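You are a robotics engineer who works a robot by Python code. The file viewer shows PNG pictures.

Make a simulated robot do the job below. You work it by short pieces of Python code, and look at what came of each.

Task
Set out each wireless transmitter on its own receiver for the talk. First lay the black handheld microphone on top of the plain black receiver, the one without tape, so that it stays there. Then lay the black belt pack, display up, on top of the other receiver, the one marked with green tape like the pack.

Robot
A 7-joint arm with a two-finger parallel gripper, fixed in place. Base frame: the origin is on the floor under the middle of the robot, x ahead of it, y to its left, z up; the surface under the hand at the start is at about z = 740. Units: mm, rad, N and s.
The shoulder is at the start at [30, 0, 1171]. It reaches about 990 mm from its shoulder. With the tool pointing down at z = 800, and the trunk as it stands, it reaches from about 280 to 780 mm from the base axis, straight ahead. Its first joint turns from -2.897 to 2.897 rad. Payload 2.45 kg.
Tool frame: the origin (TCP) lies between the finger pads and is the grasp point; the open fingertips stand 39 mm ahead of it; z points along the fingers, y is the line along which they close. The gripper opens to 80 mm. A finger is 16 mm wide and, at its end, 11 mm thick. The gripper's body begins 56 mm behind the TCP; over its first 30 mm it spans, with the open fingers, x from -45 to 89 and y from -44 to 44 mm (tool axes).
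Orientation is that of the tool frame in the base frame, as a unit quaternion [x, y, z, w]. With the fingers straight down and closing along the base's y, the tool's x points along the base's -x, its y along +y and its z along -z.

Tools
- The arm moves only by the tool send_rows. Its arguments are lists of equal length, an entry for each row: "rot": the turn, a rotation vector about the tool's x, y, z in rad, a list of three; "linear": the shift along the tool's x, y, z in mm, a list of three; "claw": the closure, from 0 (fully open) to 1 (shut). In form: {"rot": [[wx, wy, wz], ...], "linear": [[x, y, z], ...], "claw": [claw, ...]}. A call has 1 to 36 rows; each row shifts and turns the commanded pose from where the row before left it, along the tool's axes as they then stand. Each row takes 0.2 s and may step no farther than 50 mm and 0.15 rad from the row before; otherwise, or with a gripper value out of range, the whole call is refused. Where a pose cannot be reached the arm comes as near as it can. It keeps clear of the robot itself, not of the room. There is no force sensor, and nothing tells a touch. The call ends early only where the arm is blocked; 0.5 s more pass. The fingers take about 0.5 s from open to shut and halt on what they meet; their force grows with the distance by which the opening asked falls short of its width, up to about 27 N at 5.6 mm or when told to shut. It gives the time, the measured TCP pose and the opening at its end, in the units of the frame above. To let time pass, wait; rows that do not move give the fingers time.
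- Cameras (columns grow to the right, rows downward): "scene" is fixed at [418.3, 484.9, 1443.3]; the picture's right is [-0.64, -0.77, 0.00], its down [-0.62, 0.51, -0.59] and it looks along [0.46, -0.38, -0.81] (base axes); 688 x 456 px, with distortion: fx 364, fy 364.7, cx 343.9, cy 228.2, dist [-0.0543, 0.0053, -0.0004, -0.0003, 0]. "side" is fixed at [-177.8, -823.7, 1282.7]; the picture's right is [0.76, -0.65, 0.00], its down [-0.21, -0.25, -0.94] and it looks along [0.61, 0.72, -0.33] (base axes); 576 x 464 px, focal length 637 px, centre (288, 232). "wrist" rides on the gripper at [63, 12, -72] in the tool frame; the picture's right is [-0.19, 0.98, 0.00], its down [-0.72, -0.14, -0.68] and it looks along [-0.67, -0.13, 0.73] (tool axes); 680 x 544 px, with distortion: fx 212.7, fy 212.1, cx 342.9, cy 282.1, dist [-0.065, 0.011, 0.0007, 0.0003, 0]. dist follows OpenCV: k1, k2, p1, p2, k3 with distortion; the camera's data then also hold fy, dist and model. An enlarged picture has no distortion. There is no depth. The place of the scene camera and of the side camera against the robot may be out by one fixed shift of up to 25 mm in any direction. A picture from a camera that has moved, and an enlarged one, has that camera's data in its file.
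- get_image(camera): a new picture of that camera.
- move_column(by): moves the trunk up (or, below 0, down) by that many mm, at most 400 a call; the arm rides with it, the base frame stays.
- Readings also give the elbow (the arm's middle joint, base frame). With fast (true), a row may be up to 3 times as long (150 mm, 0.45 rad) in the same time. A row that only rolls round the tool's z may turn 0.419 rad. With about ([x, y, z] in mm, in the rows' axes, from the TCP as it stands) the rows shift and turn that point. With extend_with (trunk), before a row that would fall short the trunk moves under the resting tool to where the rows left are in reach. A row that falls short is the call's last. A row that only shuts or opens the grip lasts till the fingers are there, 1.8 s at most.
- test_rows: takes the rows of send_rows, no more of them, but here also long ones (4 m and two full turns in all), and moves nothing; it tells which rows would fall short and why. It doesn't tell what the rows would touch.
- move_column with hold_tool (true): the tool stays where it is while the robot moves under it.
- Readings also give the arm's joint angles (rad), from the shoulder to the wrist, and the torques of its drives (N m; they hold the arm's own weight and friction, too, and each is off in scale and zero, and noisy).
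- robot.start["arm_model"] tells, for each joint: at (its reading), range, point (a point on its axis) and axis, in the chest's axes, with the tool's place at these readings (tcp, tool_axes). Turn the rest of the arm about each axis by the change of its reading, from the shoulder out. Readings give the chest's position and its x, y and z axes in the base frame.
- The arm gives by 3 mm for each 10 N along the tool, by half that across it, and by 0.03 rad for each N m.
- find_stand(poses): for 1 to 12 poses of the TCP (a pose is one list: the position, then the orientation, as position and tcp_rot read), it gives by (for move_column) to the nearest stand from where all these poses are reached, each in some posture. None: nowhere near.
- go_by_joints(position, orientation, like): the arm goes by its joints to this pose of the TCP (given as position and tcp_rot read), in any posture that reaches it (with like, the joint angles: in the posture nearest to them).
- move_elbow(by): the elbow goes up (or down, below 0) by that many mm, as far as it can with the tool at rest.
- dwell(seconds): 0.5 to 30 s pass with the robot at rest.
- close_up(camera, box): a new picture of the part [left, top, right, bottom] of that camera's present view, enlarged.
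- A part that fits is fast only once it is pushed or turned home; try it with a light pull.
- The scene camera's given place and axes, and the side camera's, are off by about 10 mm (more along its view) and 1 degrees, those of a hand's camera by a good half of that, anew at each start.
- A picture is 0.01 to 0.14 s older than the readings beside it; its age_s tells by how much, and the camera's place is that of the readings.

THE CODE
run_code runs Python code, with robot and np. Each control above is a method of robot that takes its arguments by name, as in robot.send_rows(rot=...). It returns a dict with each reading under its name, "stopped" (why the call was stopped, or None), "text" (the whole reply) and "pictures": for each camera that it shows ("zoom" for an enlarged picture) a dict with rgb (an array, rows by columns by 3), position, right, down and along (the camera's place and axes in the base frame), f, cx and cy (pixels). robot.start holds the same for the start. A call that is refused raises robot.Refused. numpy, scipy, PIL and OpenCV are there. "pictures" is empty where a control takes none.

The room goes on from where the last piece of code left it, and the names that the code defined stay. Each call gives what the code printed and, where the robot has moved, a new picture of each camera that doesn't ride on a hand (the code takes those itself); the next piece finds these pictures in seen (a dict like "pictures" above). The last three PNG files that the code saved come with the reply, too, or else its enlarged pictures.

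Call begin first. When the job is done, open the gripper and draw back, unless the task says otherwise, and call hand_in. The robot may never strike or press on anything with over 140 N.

Request:
begin()

```text
The code runs in /workdir/runs/start0.
t: 0.0
position: [511.6, -40.1, 1053.9]
tcp_rot: [0.001, 1.0, 0.001, 0.0]
gripper_width: 79.9
joint angles: [0.058, 0.449, -0.033, 1.995, 0.024, 0.698, -0.105]
joint torques: [0.36, -19.96, -1.95, -9.27, -0.23, 0.09, -0.06]
elbow: [241.5, -10.7, 1522.5]
trunk travel left (down, up): [-200.0, 340.0]
chest position: [0.5, -0.2, 1170.7]
chest axes: [[1.0, -0.0002, -0.0003], [0.0002, 1.0, 0.0], [0.0003, 0.0, 1.0]]
at 0 s; pictures: scene, side
```

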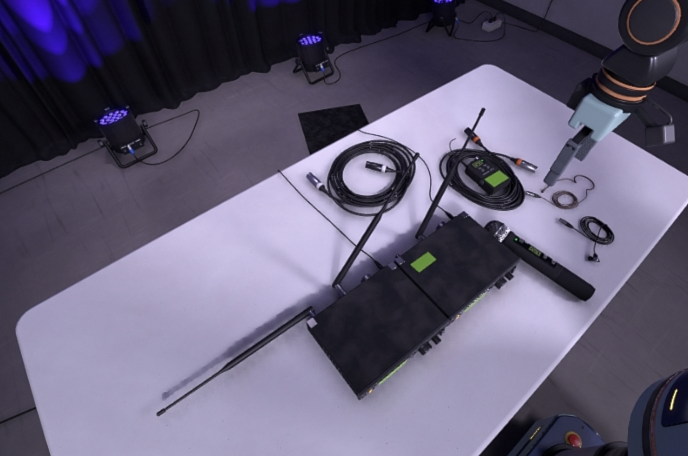

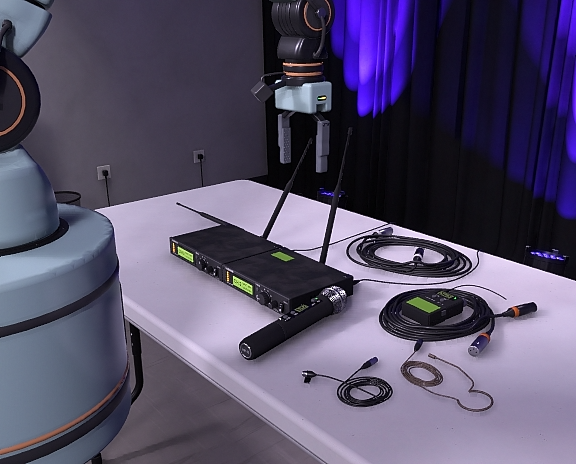

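```python
from PIL import Image
import json
print({k:v for k,v in robot.start.items() if k not in ('pictures',)})
def save(p,name,scale=1):
    im=Image.fromarray(p['rgb'].astype(np.uint8))
    if scale!=1: im=im.resize((int(im.width*scale),int(im.height*scale)),Image.LANCZOS)
    im.save(name)
w=robot.get_image(camera='wrist')
print(w['text'])
pw=w['pictures']['wrist']
print({k:v for k,v in pw.items() if k!='rgb'})
save(pw,'w0.png',2)
z=robot.close_up(camera='scene',box=[420,100,640,320]); save(z['pictures']['zoom'],'z1.png'); z1=z['pictures']['zoom']
print({k:v for k,v in z1.items() if k!='rgb'}, z1['rgb'].shape)
z=robot.close_up(camera='side',box=[220,230,540,400]); save(z['pictures']['zoom'],'z2.png'); z2=z['pictures']['zoom']
```

```text
{'stopped': None, 'text': 't: 0.0\nposition: [511.6, -40.1, 1053.9]\ntcp_rot: [0.001, 1.0, 0.001, 0.0]\ngripper_width: 79.9\njoint angles: [0.058, 0.449, -0.033, 1.995, 0.024, 0.698, -0.105]\njoint torques: [0.36, -19.96, -1.95, -9.27, -0.23, 0.09, -0.06]\nelbow: [241.5, -10.7, 1522.5]\ntrunk travel left (down, up): [-200.0, 340.0]\nchest position: [0.5, -0.2, 1170.7]\nchest axes: [[1.0, -0.0002, -0.0003], [0.0002, 1.0, 0.0], [0.0003, 0.0, 1.0]]', 't': 0.0, 'position': [511.6, -40.1, 1053.9], 'tcp_rot': [0.001, 1.0, 0.001, 0.0], 'gripper_width': 79.9, 'joint angles': [0.058, 0.449, -0.033, 1.995, 0.024, 0.698, -0.105], 'joint torques': [0.36, -19.96, -1.95, -9.27, -0.23, 0.09, -0.06], 'elbow': [241.5, -10.7, 1522.5], 'trunk travel left (down, up)': [-200.0, 340.0], 'chest position': [0.5, -0.2, 1170.7], 'chest axes': [[1.0, -0.0002, -0.0003], [0.0002, 1.0, 0.0], [0.0003, 0.0, 1.0]], 'arm_model': {'at': [0.05742, 0.44907, -0.03246, 1.99561, 0.02374, 0.69761, -0.10559], 'range': [[-2.86234, 2.86234], [-1.46608, 2.05949], [-2.56563, 2.56563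], [0.03491, 2.56563], [-2.86234, 2.86234], [-2.00713, 2.00713], [-3.00197, 3.00197]], 'point': [[29.7, 0.0, -172.8], [29.6, 0.0, 0.3], [82.3, -3.1, 109.9], [240.8, -13.5, 348.6], [347.6, -23.7, 282.2], [510.2, -40.6, 87.0], [510.2, -40.5, 17.0]], 'axis': [[0.0003, 0.0, -1.0], [0.0575, 0.9983, 0.0], [0.4331, -0.025, 0.901], [0.0866, 0.9961, -0.014], [0.6389, -0.0663, -0.7664], [0.1046, 0.9945, 0.0012], [0.0001, 0.0012, -1.0]], 'slides': [False, False, False, False, False, False, False], 'tcp': [510.2, -40.3, -116.6], 'tool_axes': [[-1.0, -0.0007, -0.0001], [-0.0007, 1.0, 0.0012], [0.0001, 0.0012, -1.0]]}}
taken
{'position': array([ 447.4,  -27.9, 1126.5]), 'right': array([0.1918, 0.9814, 0.0013]), 'down': array([ 0.7188, -0.1414,  0.6807]), 'along': array([ 0.6682, -0.1297, -0.7326]), 'f': 212.7, 'cx': 342.9, 'cy': 282.1, 'fy': 212.1, 'dist': array([-0.065 ,  0.011 ,  0.0007,  0.0003,  0.    ]), 'model': 'radial', 'age_s': 0.027}
{'position': array([ 418.3,  484.9, 1443.3]), 'right': array([-0.6376, -0.7704,  0.    ]), 'down': array([-0.6211,  0.5141, -0.5915]), 'along': array([ 0.4557, -0.3772, -0.8063]), 'f': 718.4, 'cx': -36.9, 'cy': 263.5, 'age_s': 0.059} (452, 688, 3)
at 0 s; pictures: w0.png, z1.png, z2.png
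```

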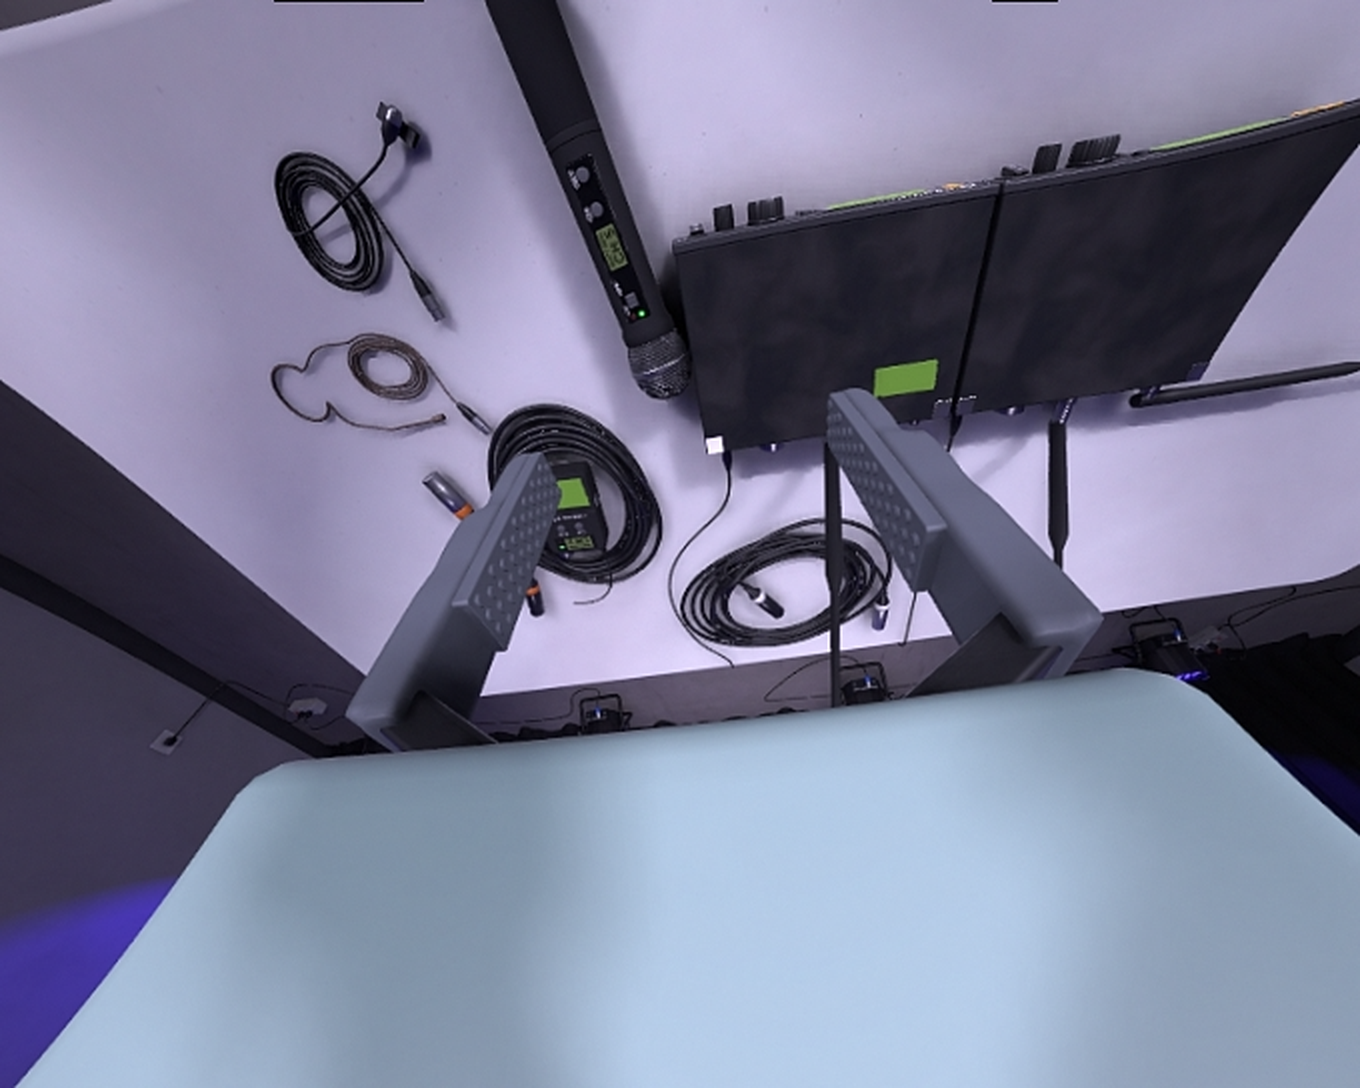

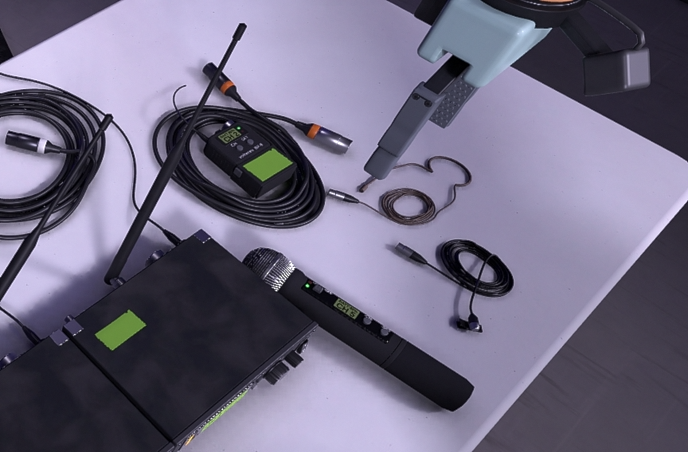

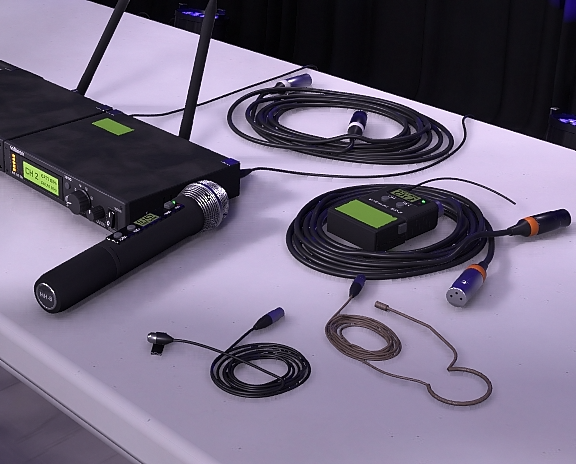

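```python
import cv2
from scipy.spatial.transform import Rotation as R
def ray(p,u,v):
    fx=p['f']; fy=p.get('fy',fx)
    if p.get('dist') is not None:
        K=np.array([[fx,0,p['cx']],[0,fy,p['cy']],[0,0,1.]])
        xy=cv2.undistortPointsIter(np.array([[[u,v]]],float),K,np.array(p['dist'],float),None,None,(3,100,1e-9))[0,0]
    else: xy=np.array([(u-p['cx'])/fx,(v-p['cy'])/fy])
    d=xy[0]*np.array(p['right'])+xy[1]*np.array(p['down'])+np.array(p['along'])
    return np.array(p['position'],float), d/np.linalg.norm(d)
def onz(p,u,v,z):
    o,d=ray(p,u,v); return o+d*(z-o[2])/d[2]
def tri(*obs):
    A=np.zeros((3,3));b=np.zeros(3);rs=[]
    for p,u,v in obs:
        o,d=ray(p,u,v);M=np.eye(3)-np.outer(d,d);A+=M;b+=M@o;rs.append((o,M))
    X=np.linalg.solve(A,b)
    return X.round(1),[round(float(np.linalg.norm(M@(X-o))),1) for o,M in rs]
def proj(p,X):
    d=np.array(X,float)-p['position']; x=d@p['right']/(d@p['along']); y=d@p['down']/(d@p['along'])
    if p.get('dist') is not None:
        k1,k2,p1,p2,k3=p['dist']; r2=x*x+y*y; s=1+k1*r2+k2*r2*r2+k3*r2**3
        x,y=x*s+2*p1*x*y+p2*(r2+2*x*x), y*s+p1*(r2+2*y*y)+2*p2*x*y
    return np.array([p['cx']+p['f']*x,p['cy']+p.get('fy',p['f'])*y])
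def zoom(cam,box,name,scale=1):
    z=robot.close_up(camera=cam,box=box)['pictures']['zoom']; save(z,name,scale); return z
S0=robot.get_image(camera='scene')['pictures']['scene']
D0=robot.get_image(camera='side')['pictures']['side']
save(S0,'s0.png',2); save(D0,'d0.png',2)
zw1=zoom('wrist',[220,0,420,230],'zw1.png',1.5)
print({k:v for k,v in zw1.items() if k!='rgb'}, zw1['rgb'].shape)
```

```text
{'position': array([ 447.4,  -27.9, 1126.5]), 'right': array([0.1918, 0.9814, 0.0013]), 'down': array([ 0.7188, -0.1414,  0.6807]), 'along': array([ 0.6682, -0.1297, -0.7326]), 'f': 444.1, 'cx': 393.5, 'cy': 654.9, 'age_s': 0.027} (545, 680, 3)
at 0 s; pictures: s0.png, d0.png, zw1.png
```

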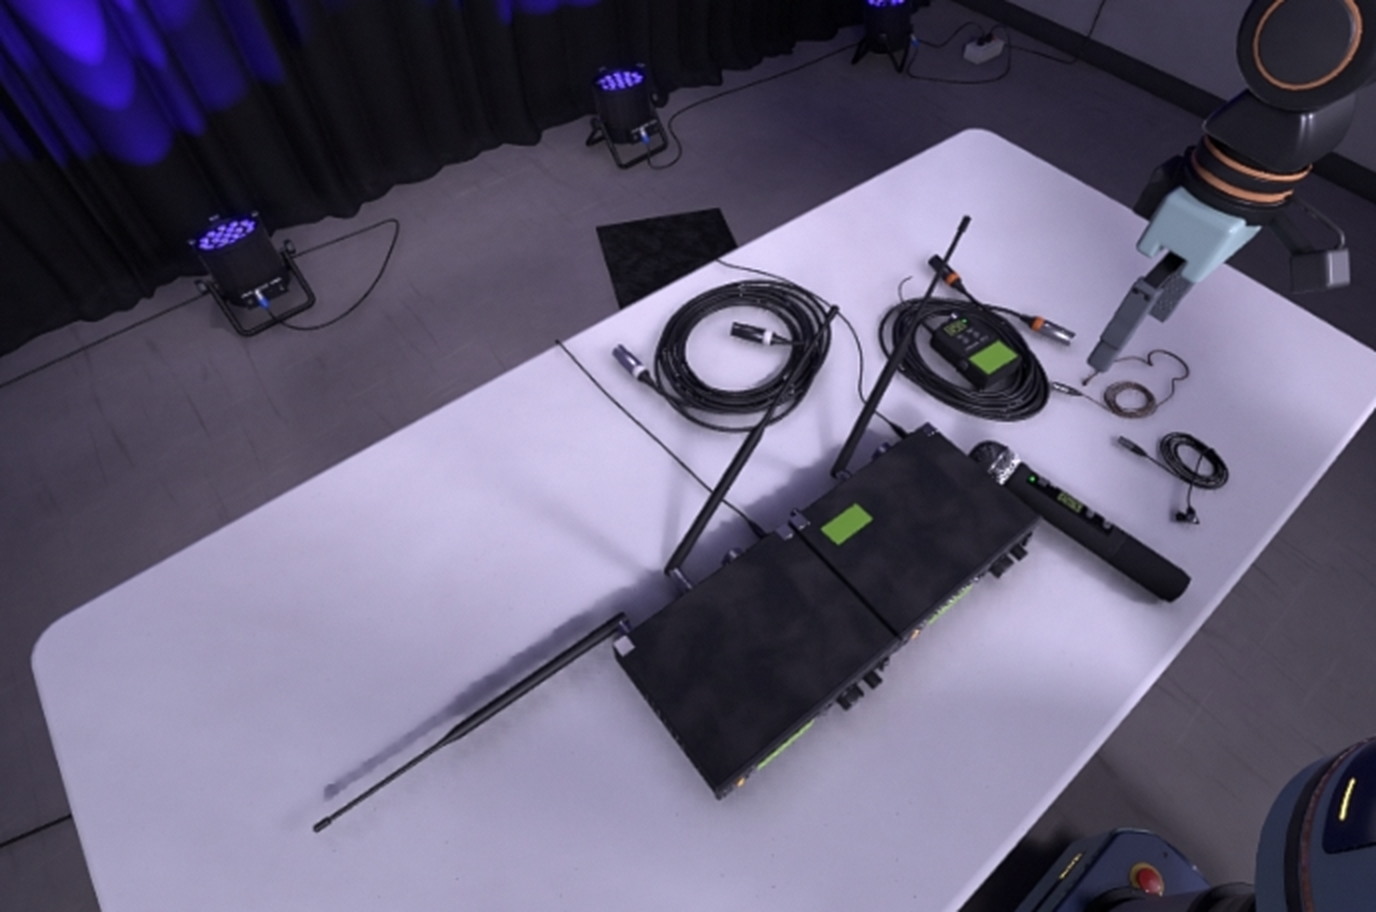

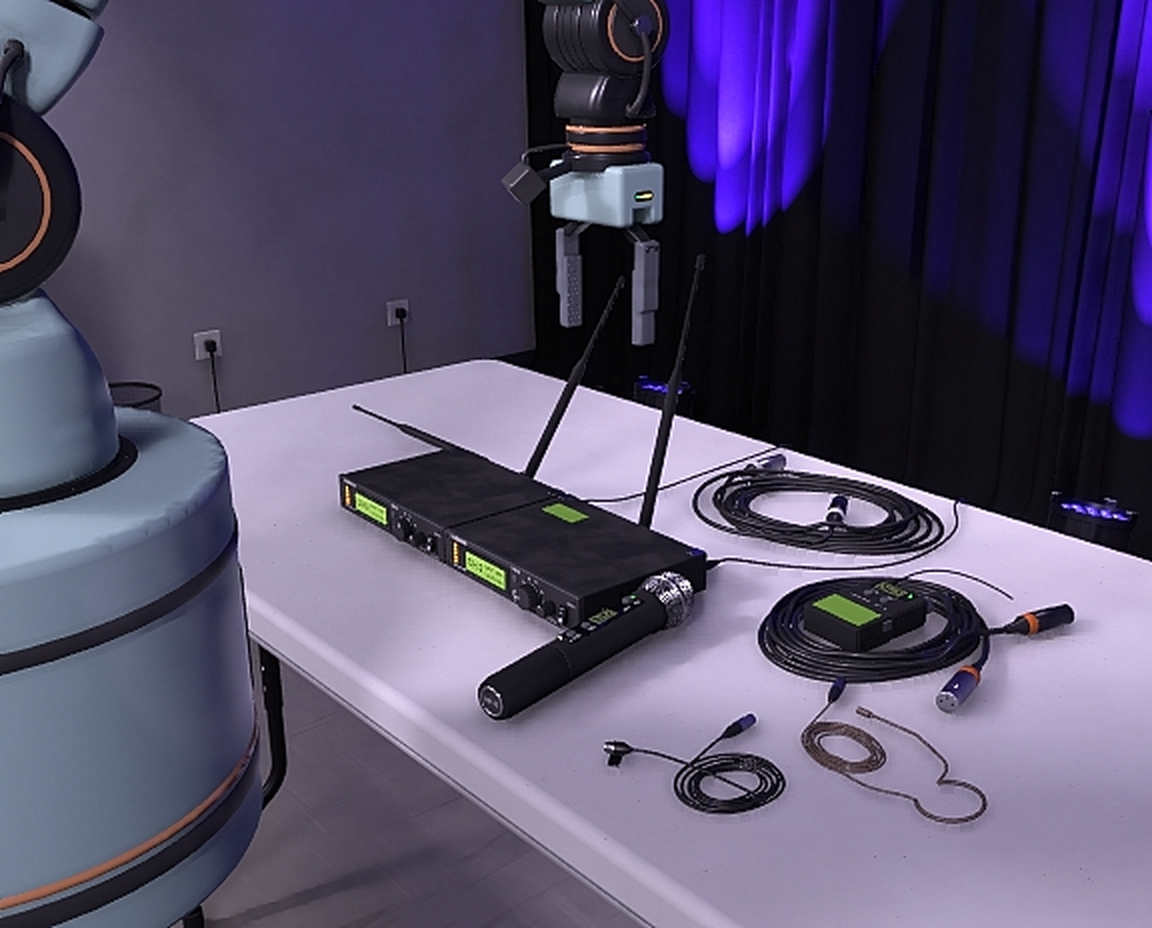

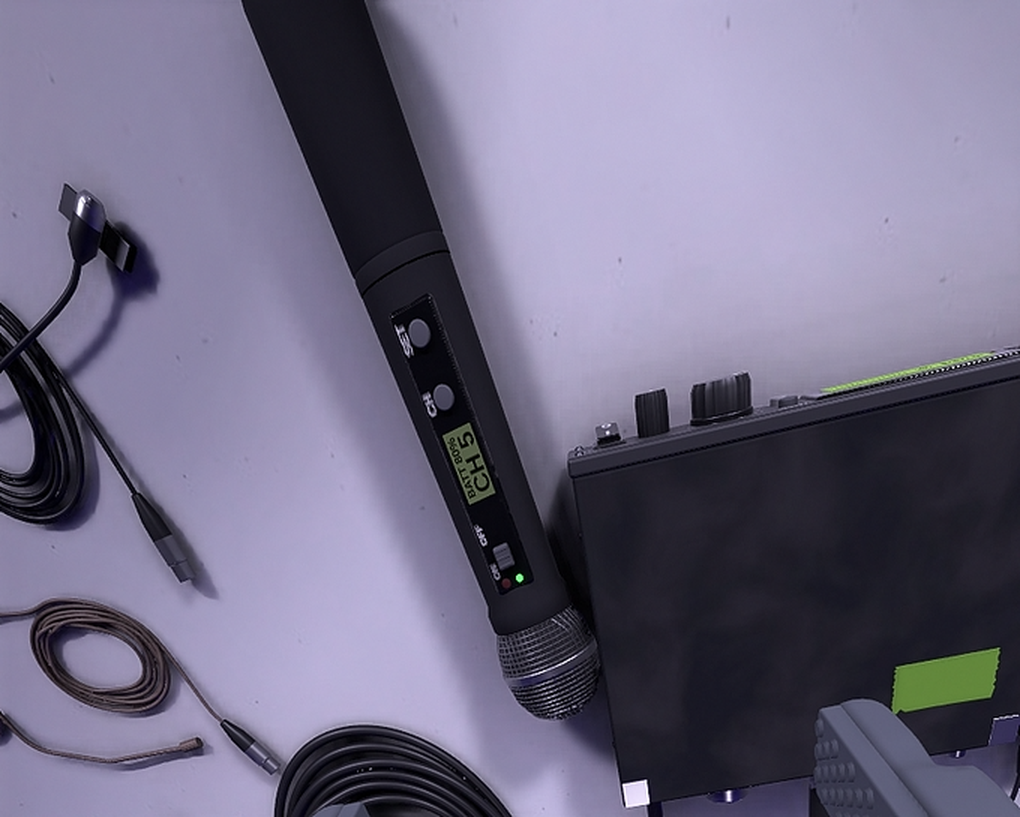

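```python
def h(p,u,v,s=2): return (p,(u+.5)/s-.5,(v+.5)/s-.5)
print('green led mic',tri(h(pw,641,314),h(S0,1032,479),h(D0,633,597)))
print('tape',tri(h(pw,906,377),h(S0,847,524),h(D0,566,513)))
print('rear right corner',tri(h(pw,706,454),h(S0,928,424),h(D0,706,553)))
print('front right corner',tri(h(pw,673,241),h(S0,1040,519),h(D0,580,602)))
print('front mid',tri(h(pw,1002,180),h(S0,899,639),h(D0,444,530)))
print('front left',tri(h(S0,719,793),h(D0,340,476)))
print('pack tape',tri(h(pw,570,493),h(S0,993,357),h(D0,846,610)))
print('mic tail',tri(h(S0,1180,588),h(D0,491,700)))
print('ant1 tip',tri(h(S0,967,217),h(D0,701,256)))
print('ant2 tip',tri(h(S0,835,309),h(D0,622,278)))
print('ant1 base',tri(h(S0,838,470),h(D0,645,528)))
print('ant2 base',tri(h(S0,672,570),h(D0,529,475)))
print('ant3 tip',tri(h(S0,316,829),h(D0,354,407)))
for nm,(u,v) in dict(rr=(706,454),fr=(673,241),fm=(1002,180),rm=(955,414),rl=(1205,379)).items():
    print(nm,onz(*h(pw,u,v),784).round(1))
print('mic',[onz(*h(pw,u,v),760).round(1) for u,v in [(660,368),(570,138),(521,2)]])
```

```text
green led mic (array([515.2, -75.4, 806.5]), [9.8, 5.2, 5.0])
tape (array([599.9, 115.4, 804. ]), [14.4, 10.3, 4.8])
rear right corner (array([634.2, -48.8, 804.1]), [12.8, 7.4, 5.6])
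front right corner (array([480. , -44.8, 801.8]), [10.1, 5.5, 5.2])
front mid (array([485.1, 163.5, 800. ]), [11.7, 9.9, 3.6])
front left (array([498.8, 384.5, 798.5]), [2.3, 2.3])
pack tape (array([ 656.4, -194.2,  792.1]), [19.3, 11.9, 8.5])
mic tail (array([ 343.9, -105.9,  780.7]), [0.8, 0.8])
ant1 tip (array([ 661. ,  -12.4, 1083.5]), [2.4, 2.4])
ant2 tip (array([ 680.3,  114.8, 1042.4]), [2.6, 2.6])
ant1 base (array([668.3,  63.7, 789.3]), [0.6, 0.6])
ant2 base (array([689.5, 281. , 784.7]), [2.8, 2.8])
ant3 tip (array([687.6, 663.7, 781.8]), [6.2, 6.2])
rr [631.1 -45.6 784. ]
fr [472.  -41.2 784. ]
fm [475.5 167.2 784. ]
rm [631.9 168.5 784. ]
rl [634.7 375.8 784. ]
mic [array([558. , -71.3, 760. ]), array([406.8, -94.1, 760. ]), array([ 348.3, -100.8,  760. ])]
at 0 s; pictures: none, as the robot has not moved
```

```python
state={'p':np.array(robot.start['position']),'R':R.from_quat(robot.start['tcp_rot']),'claw':0.0}
def upd(r,show=True):
    state['p']=np.array(r['position']);state['R']=R.from_quat(r['tcp_rot']);state['r']=r
    if show: print('t',r['t'],'pos',r['position'],'q',r['tcp_rot'],'w',r['gripper_width'],'stopped',r['stopped'],'\n  joints',r['joint angles'],'tq',r['joint torques'])
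    return r
def Rdown(yaw_deg=0,pitch_deg=0,roll_deg=0):
    # tool straight down, yaw about base z; pitch about the (yawed) y, roll about the (yawed) x
    return R.from_euler('z',yaw_deg,degrees=True)*R.from_euler('y',pitch_deg,degrees=True)*R.from_euler('x',roll_deg,degrees=True)*R.from_quat([0,1,0,0])
def mkrows(wps,step=25,rstep=0.08,claw=None,p0=None,R0=None,ease=True):
    p=state['p'].copy() if p0 is None else np.array(p0,float); Rc=state['R'] if R0 is None else R0
    rot=[];lin=[];cl=[]
    c=state['claw'] if claw is None else claw
    for (pt,Rt) in wps:
        pt=np.array(pt,float); Rt=Rc if Rt is None else Rt
        rv=(Rc.inv()*Rt).as_rotvec()
        n=int(max(1,np.ceil(np.linalg.norm(pt-p)/step),np.ceil(np.linalg.norm(rv)/rstep)))
        fr=np.arange(1,n+1)/n
        if ease and n>=3:
            wts=np.r_[0.35,0.7,np.ones(n-2),0.7,0.35]; 
            fr=np.cumsum(wts)/wts.sum()
        pa,Ra=p.copy(),Rc
        for f in fr:
            pn=pa+(pt-pa)*f; Rn=Ra*R.from_rotvec(rv*f)
            lin.append(Rc.inv().apply(pn-p).tolist()); rot.append((Rc.inv()*Rn).as_rotvec().tolist()); cl.append(float(c))
            p,Rc=pn,Rn
    return dict(rot=rot,linear=lin,claw=cl)
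def go(pt,Rt=None,step=25,rstep=0.08,claw=None,show=True):
    rows=mkrows([(pt,Rt)],step,rstep,claw)
    if claw is not None: state['claw']=claw
    n=len(rows['rot'])
    for i in range(0,n,36):
        r=robot.send_rows(**{k:v[i:i+36] for k,v in rows.items()})
        if r['stopped']: print(r['text']); break
    return upd(r,show)
def grip(c,n=1):
    state['claw']=c
    return upd(robot.send_rows(rot=[[0,0,0]]*n,linear=[[0,0,0]]*n,claw=[c]*n))
def wrist(name=None,scale=2):
    p=robot.get_image(camera='wrist')['pictures']['wrist']
    if name: save(p,name,scale)
    return p
print(robot.test_rows(**mkrows([([400,-100,1000],Rdown(0))]))['text'])
r=go([400,-100,1000],Rdown(0)); print(r['text'])
W1=wrist('w1.png')
r=go([400,150,1000],Rdown(0))
W2=wrist('w2.png')
```

```text
every row is in reach
t 2.1 pos [397.7, -101.0, 1000.3] q [0.001, 1.0, 0.001, 0.0] w 79.9 stopped None 
  joints [0.236, 0.396, -0.035, 2.325, 0.038, 0.421, -0.304] tq [0.03, -16.38, -2.58, -6.27, -0.24, -0.02, 0.01]
t: 2.1
position: [397.7, -101.0, 1000.3]
tcp_rot: [0.001, 1.0, 0.001, 0.0]
gripper_width: 79.9
joint angles: [0.236, 0.396, -0.035, 2.325, 0.038, 0.421, -0.304]
joint torques: [0.03, -16.38, -2.58, -6.27, -0.24, -0.02, 0.01]
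elbow: [218.6, -47.2, 1528.1]
joints allow a turn about the tool's z of: [4.363, -3.84]
trunk travel left (down, up): [-200.0, 340.0]
chest position: [0.5, -0.2, 1170.7]
chest axes: [[1.0, -0.0002, -0.0003], [0.0002, 1.0, 0.0], [0.0003, 0.0, 1.0]]
t 5.2 pos [400.9, 150.8, 999.7] q [0.001, 1.0, 0.0, -0.001] w 79.9 stopped None 
  joints [-0.417, 0.424, -0.037, 2.272, 0.035, 0.445, 0.353] tq [-0.67, -17.59, -2.42, -7.64, -0.15, 0.09, 0.0]
at 5 s; pictures: scene, side, w1.png, w2.png
```

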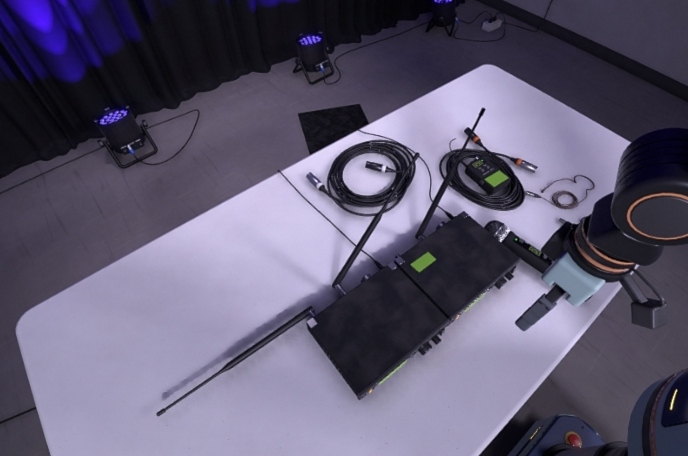

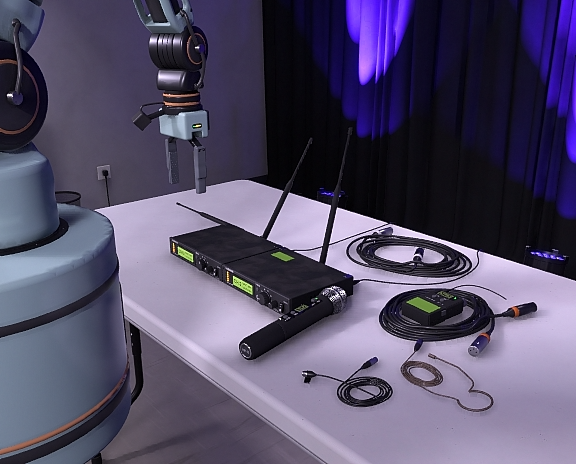

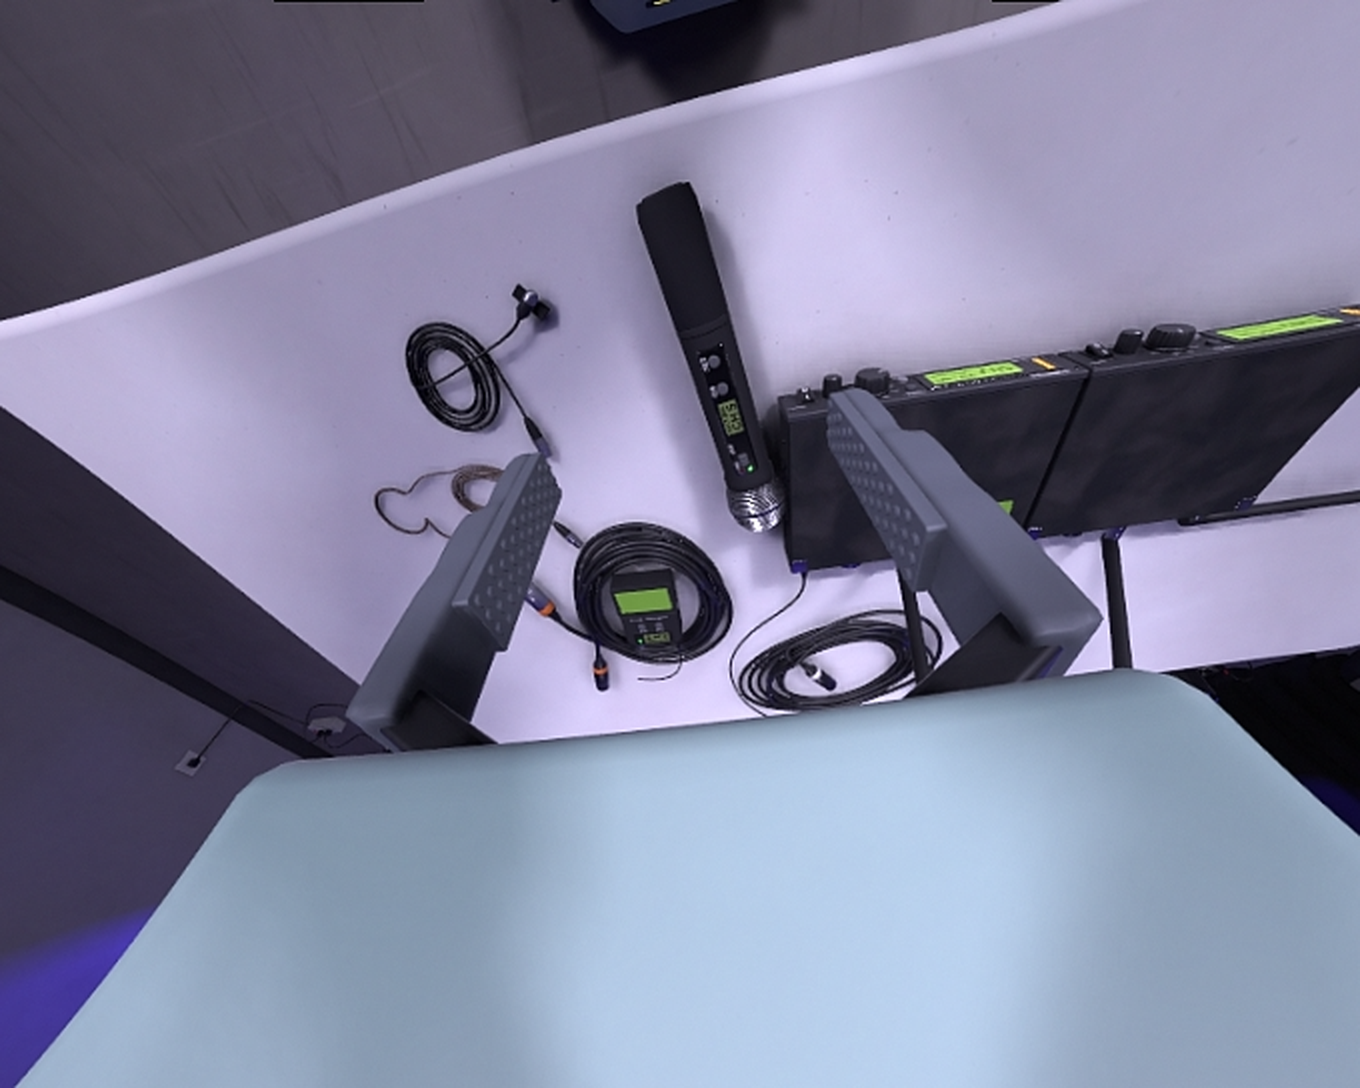

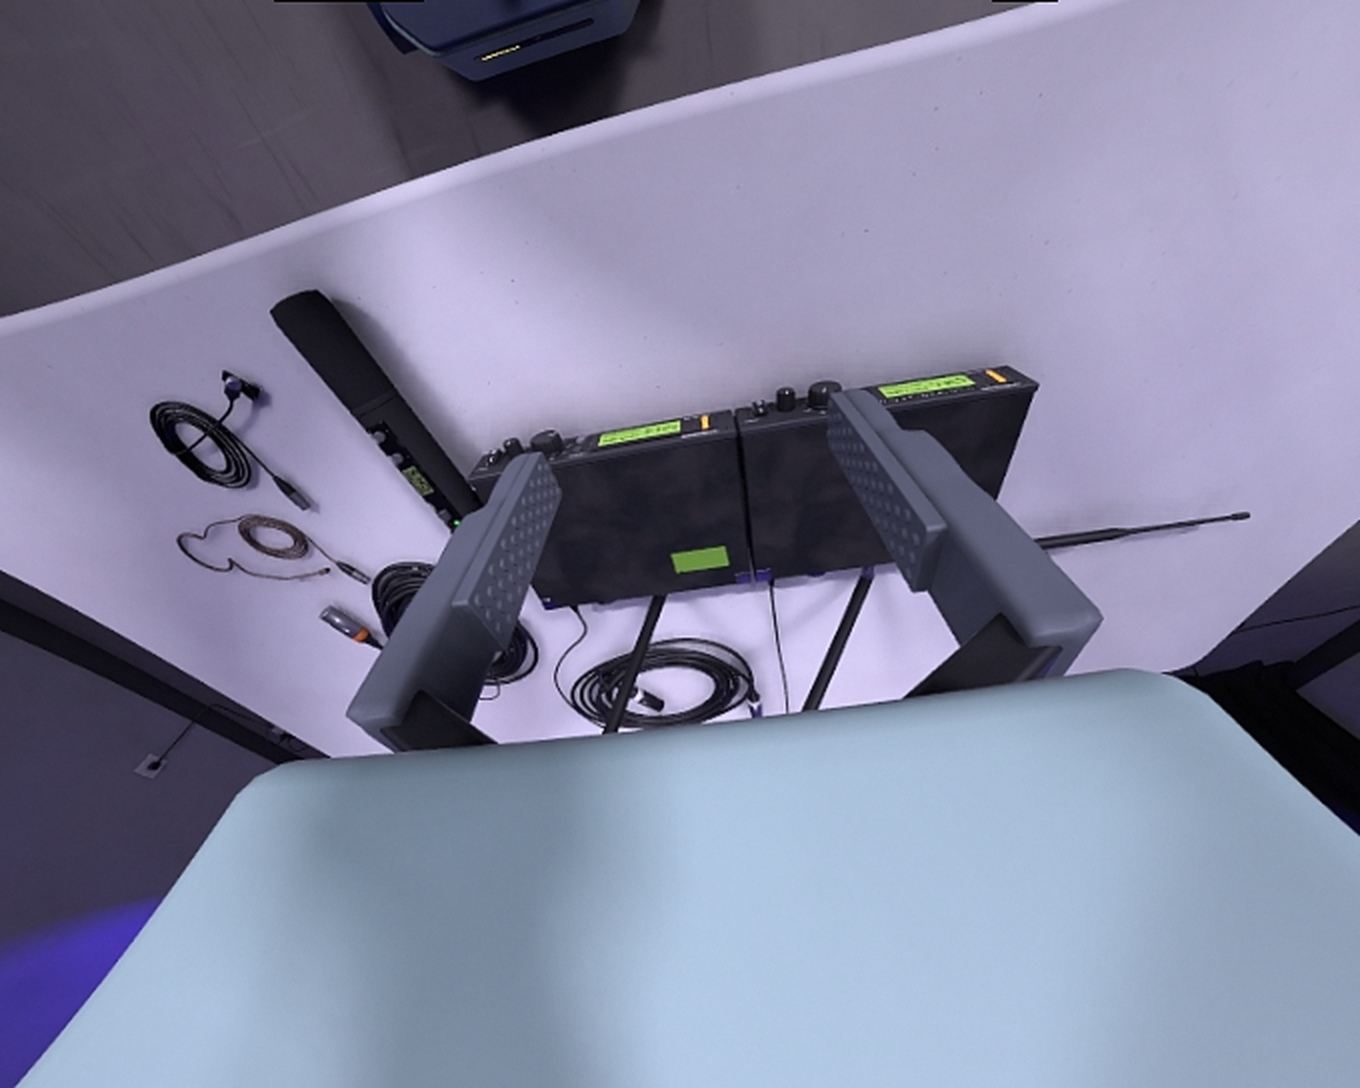

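```python
print('led',tri(h(pw,641,314),h(W1,750,468),h(W2,456,523)))
print('SET',tri(h(pw,582,175),h(W1,714,361),h(W2,379,437)))
print('disp',tri(h(pw,611,248),h(W1,730,417),h(W2,418,481)))
print('tape',tri(h(pw,906,377),h(W2,700,559)))
print('front mid',tri(h(pw,1002,180),h(W1,1090,371),h(W2,739,432)))
print('fr',tri(h(pw,673,241),h(W1,787,411),h(W2,470,479)))
print('rr',tri(h(pw,706,454),h(W1,793,573),h(W2,546,609)))
print('spot',tri(h(pw,703,117),h(W1,833,311)))
print('spot',tri(h(W1,894,191),h(W2,515,281)))
print('spot',tri(h(W1,513,193),h(W2,209,298)))
print('pack tape',tri(h(pw,585,502),h(W1,671,606)))
r=go([500,270,960],Rdown(0))
W3=wrist('w3.png')
```

```text
led (array([509.9, -72.3, 785.2]), [0.9, 2.7, 2.0])
SET (array([426.4, -87.7, 784.1]), [1.2, 2.2, 1.1])
disp (array([467.1, -82.1, 782.8]), [0.8, 2.3, 1.5])
tape (array([594.7, 124.1, 782.5]), [1.6, 1.6])
front mid (array([478.5, 172.7, 776.5]), [2.5, 1.2, 3.7])
fr (array([472.8, -40.9, 780.2]), [0.7, 3.5, 4.1])
rr (array([631.6, -43.5, 782.9]), [2.2, 2.6, 2.0])
spot (array([413.4,  -9. , 768.5]), [2.2, 2.2])
spot (array([359.6,  38.6, 734.4]), [1.4, 1.4])
spot (array([ 315.9, -194.4,  726.3]), [2.0, 2.0])
pack tape (array([ 663.7, -170.4,  774.1]), [2.6, 2.6])
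t 7.7 pos [498.3, 269.5, 959.3] q [-0.004, 1.0, -0.003, 0.002] w 79.9 stopped None 
  joints [-0.559, 0.719, -0.042, 1.826, 0.035, 0.597, 0.489] tq [0.91, -25.0, -2.49, -8.53, -0.26, 0.15, -0.1]
at 8 s; pictures: scene, side, w3.png
```

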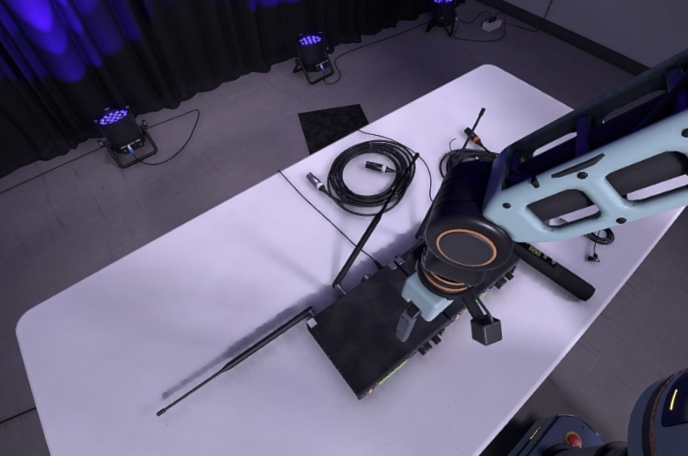

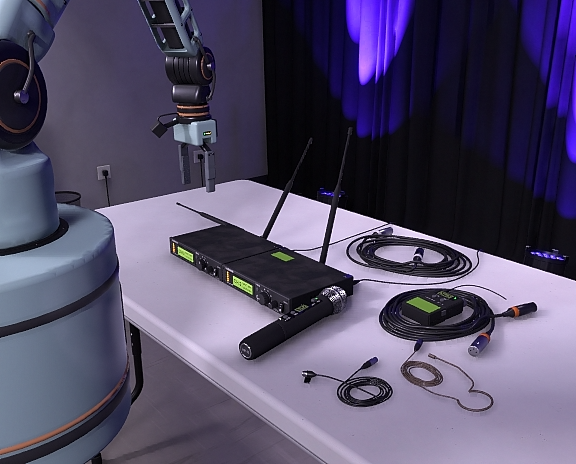

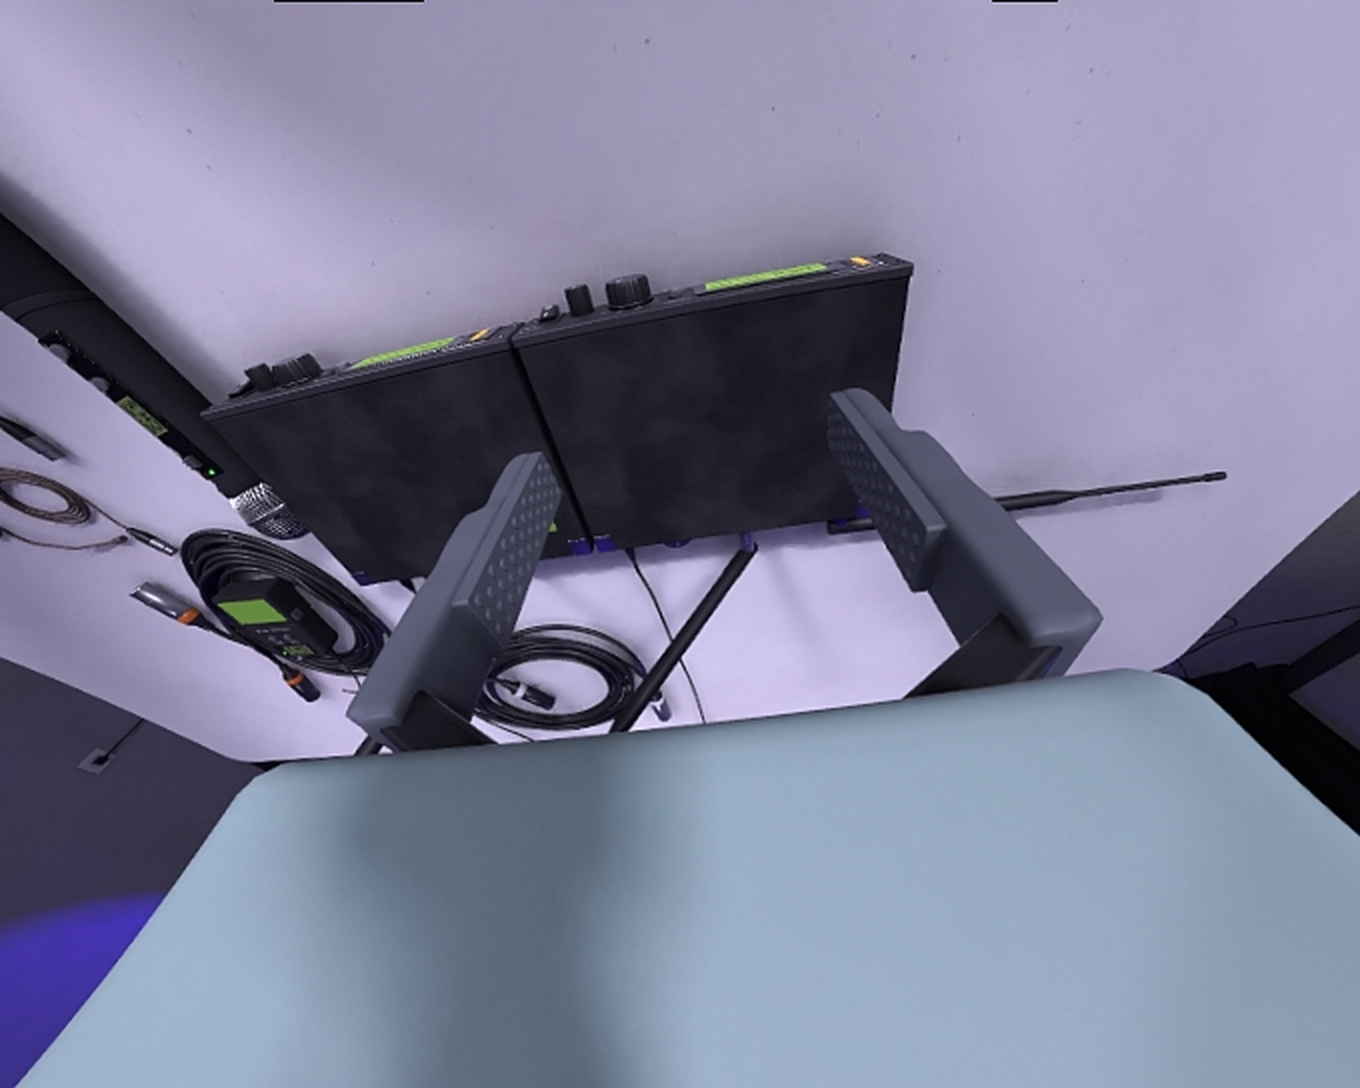

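```python
import time
views=[]
def snap(tag):
    t0=time.time()
    full=wrist()
    tiles=[robot.close_up(camera='wrist',box=b)['pictures']['zoom'] for b in ([80,0,350,216],[330,0,600,216],[80,150,350,366],[330,150,600,366])]
    v=dict(tag=tag,full=full,tiles=tiles,p=state['p'].copy(),R=state['R']); views.append(v); print(tag,round(time.time()-t0,1)); return v
snap('rx2')
go([480,80,950],Rdown(0)); snap('a')
go([430,-90,930],Rdown(0)); snap('b')
go([430,-20,930],Rdown(-60)); snap('c')
go([450,-170,930],Rdown(60)); snap('d')
save(views[2]['full'],'b.png',2);save(views[3]['full'],'c.png',2);save(views[4]['full'],'d.png',2)
```

```text
rx2 3.4
t 10.0 pos [479.3, 79.7, 951.0] q [0.0, 1.0, 0.002, -0.001] w 79.9 stopped None 
  joints [-0.182, 0.616, -0.007, 2.101, 0.019, 0.426, 0.159] tq [-0.09, -21.77, -1.99, -6.51, -0.12, 0.14, -0.04]
a 3.2
t 12.4 pos [431.0, -88.2, 929.5] q [0.001, 1.0, 0.002, -0.001] w 79.9 stopped None 
  joints [0.244, 0.613, 0.03, 2.238, -0.045, 0.295, -0.175] tq [-0.78, -20.86, -2.36, -5.68, -0.27, 0.12, -0.03]
b 3.3
t 16.1 pos [429.9, -21.8, 928.6] q [0.5, 0.866, -0.002, 0.004] w 79.9 stopped None 
  joints [-0.133, 0.611, -0.208, 2.272, 0.41, 0.284, 0.614] tq [-0.93, -20.05, -3.4, -5.87, -0.09, 0.18, -0.1]
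c 3.8
t 22.4 pos [448.8, -171.2, 929.4] q [-0.501, 0.865, 0.002, 0.0] w 79.9 stopped None 
  joints [0.628, 0.681, 0.288, 2.11, -0.461, 0.41, -1.025] tq [0.85, -20.95, 0.09, -7.23, -0.29, 0.23, -0.04]
d 3.8
at 22 s; pictures: scene, side, b.png, c.png, d.png
```

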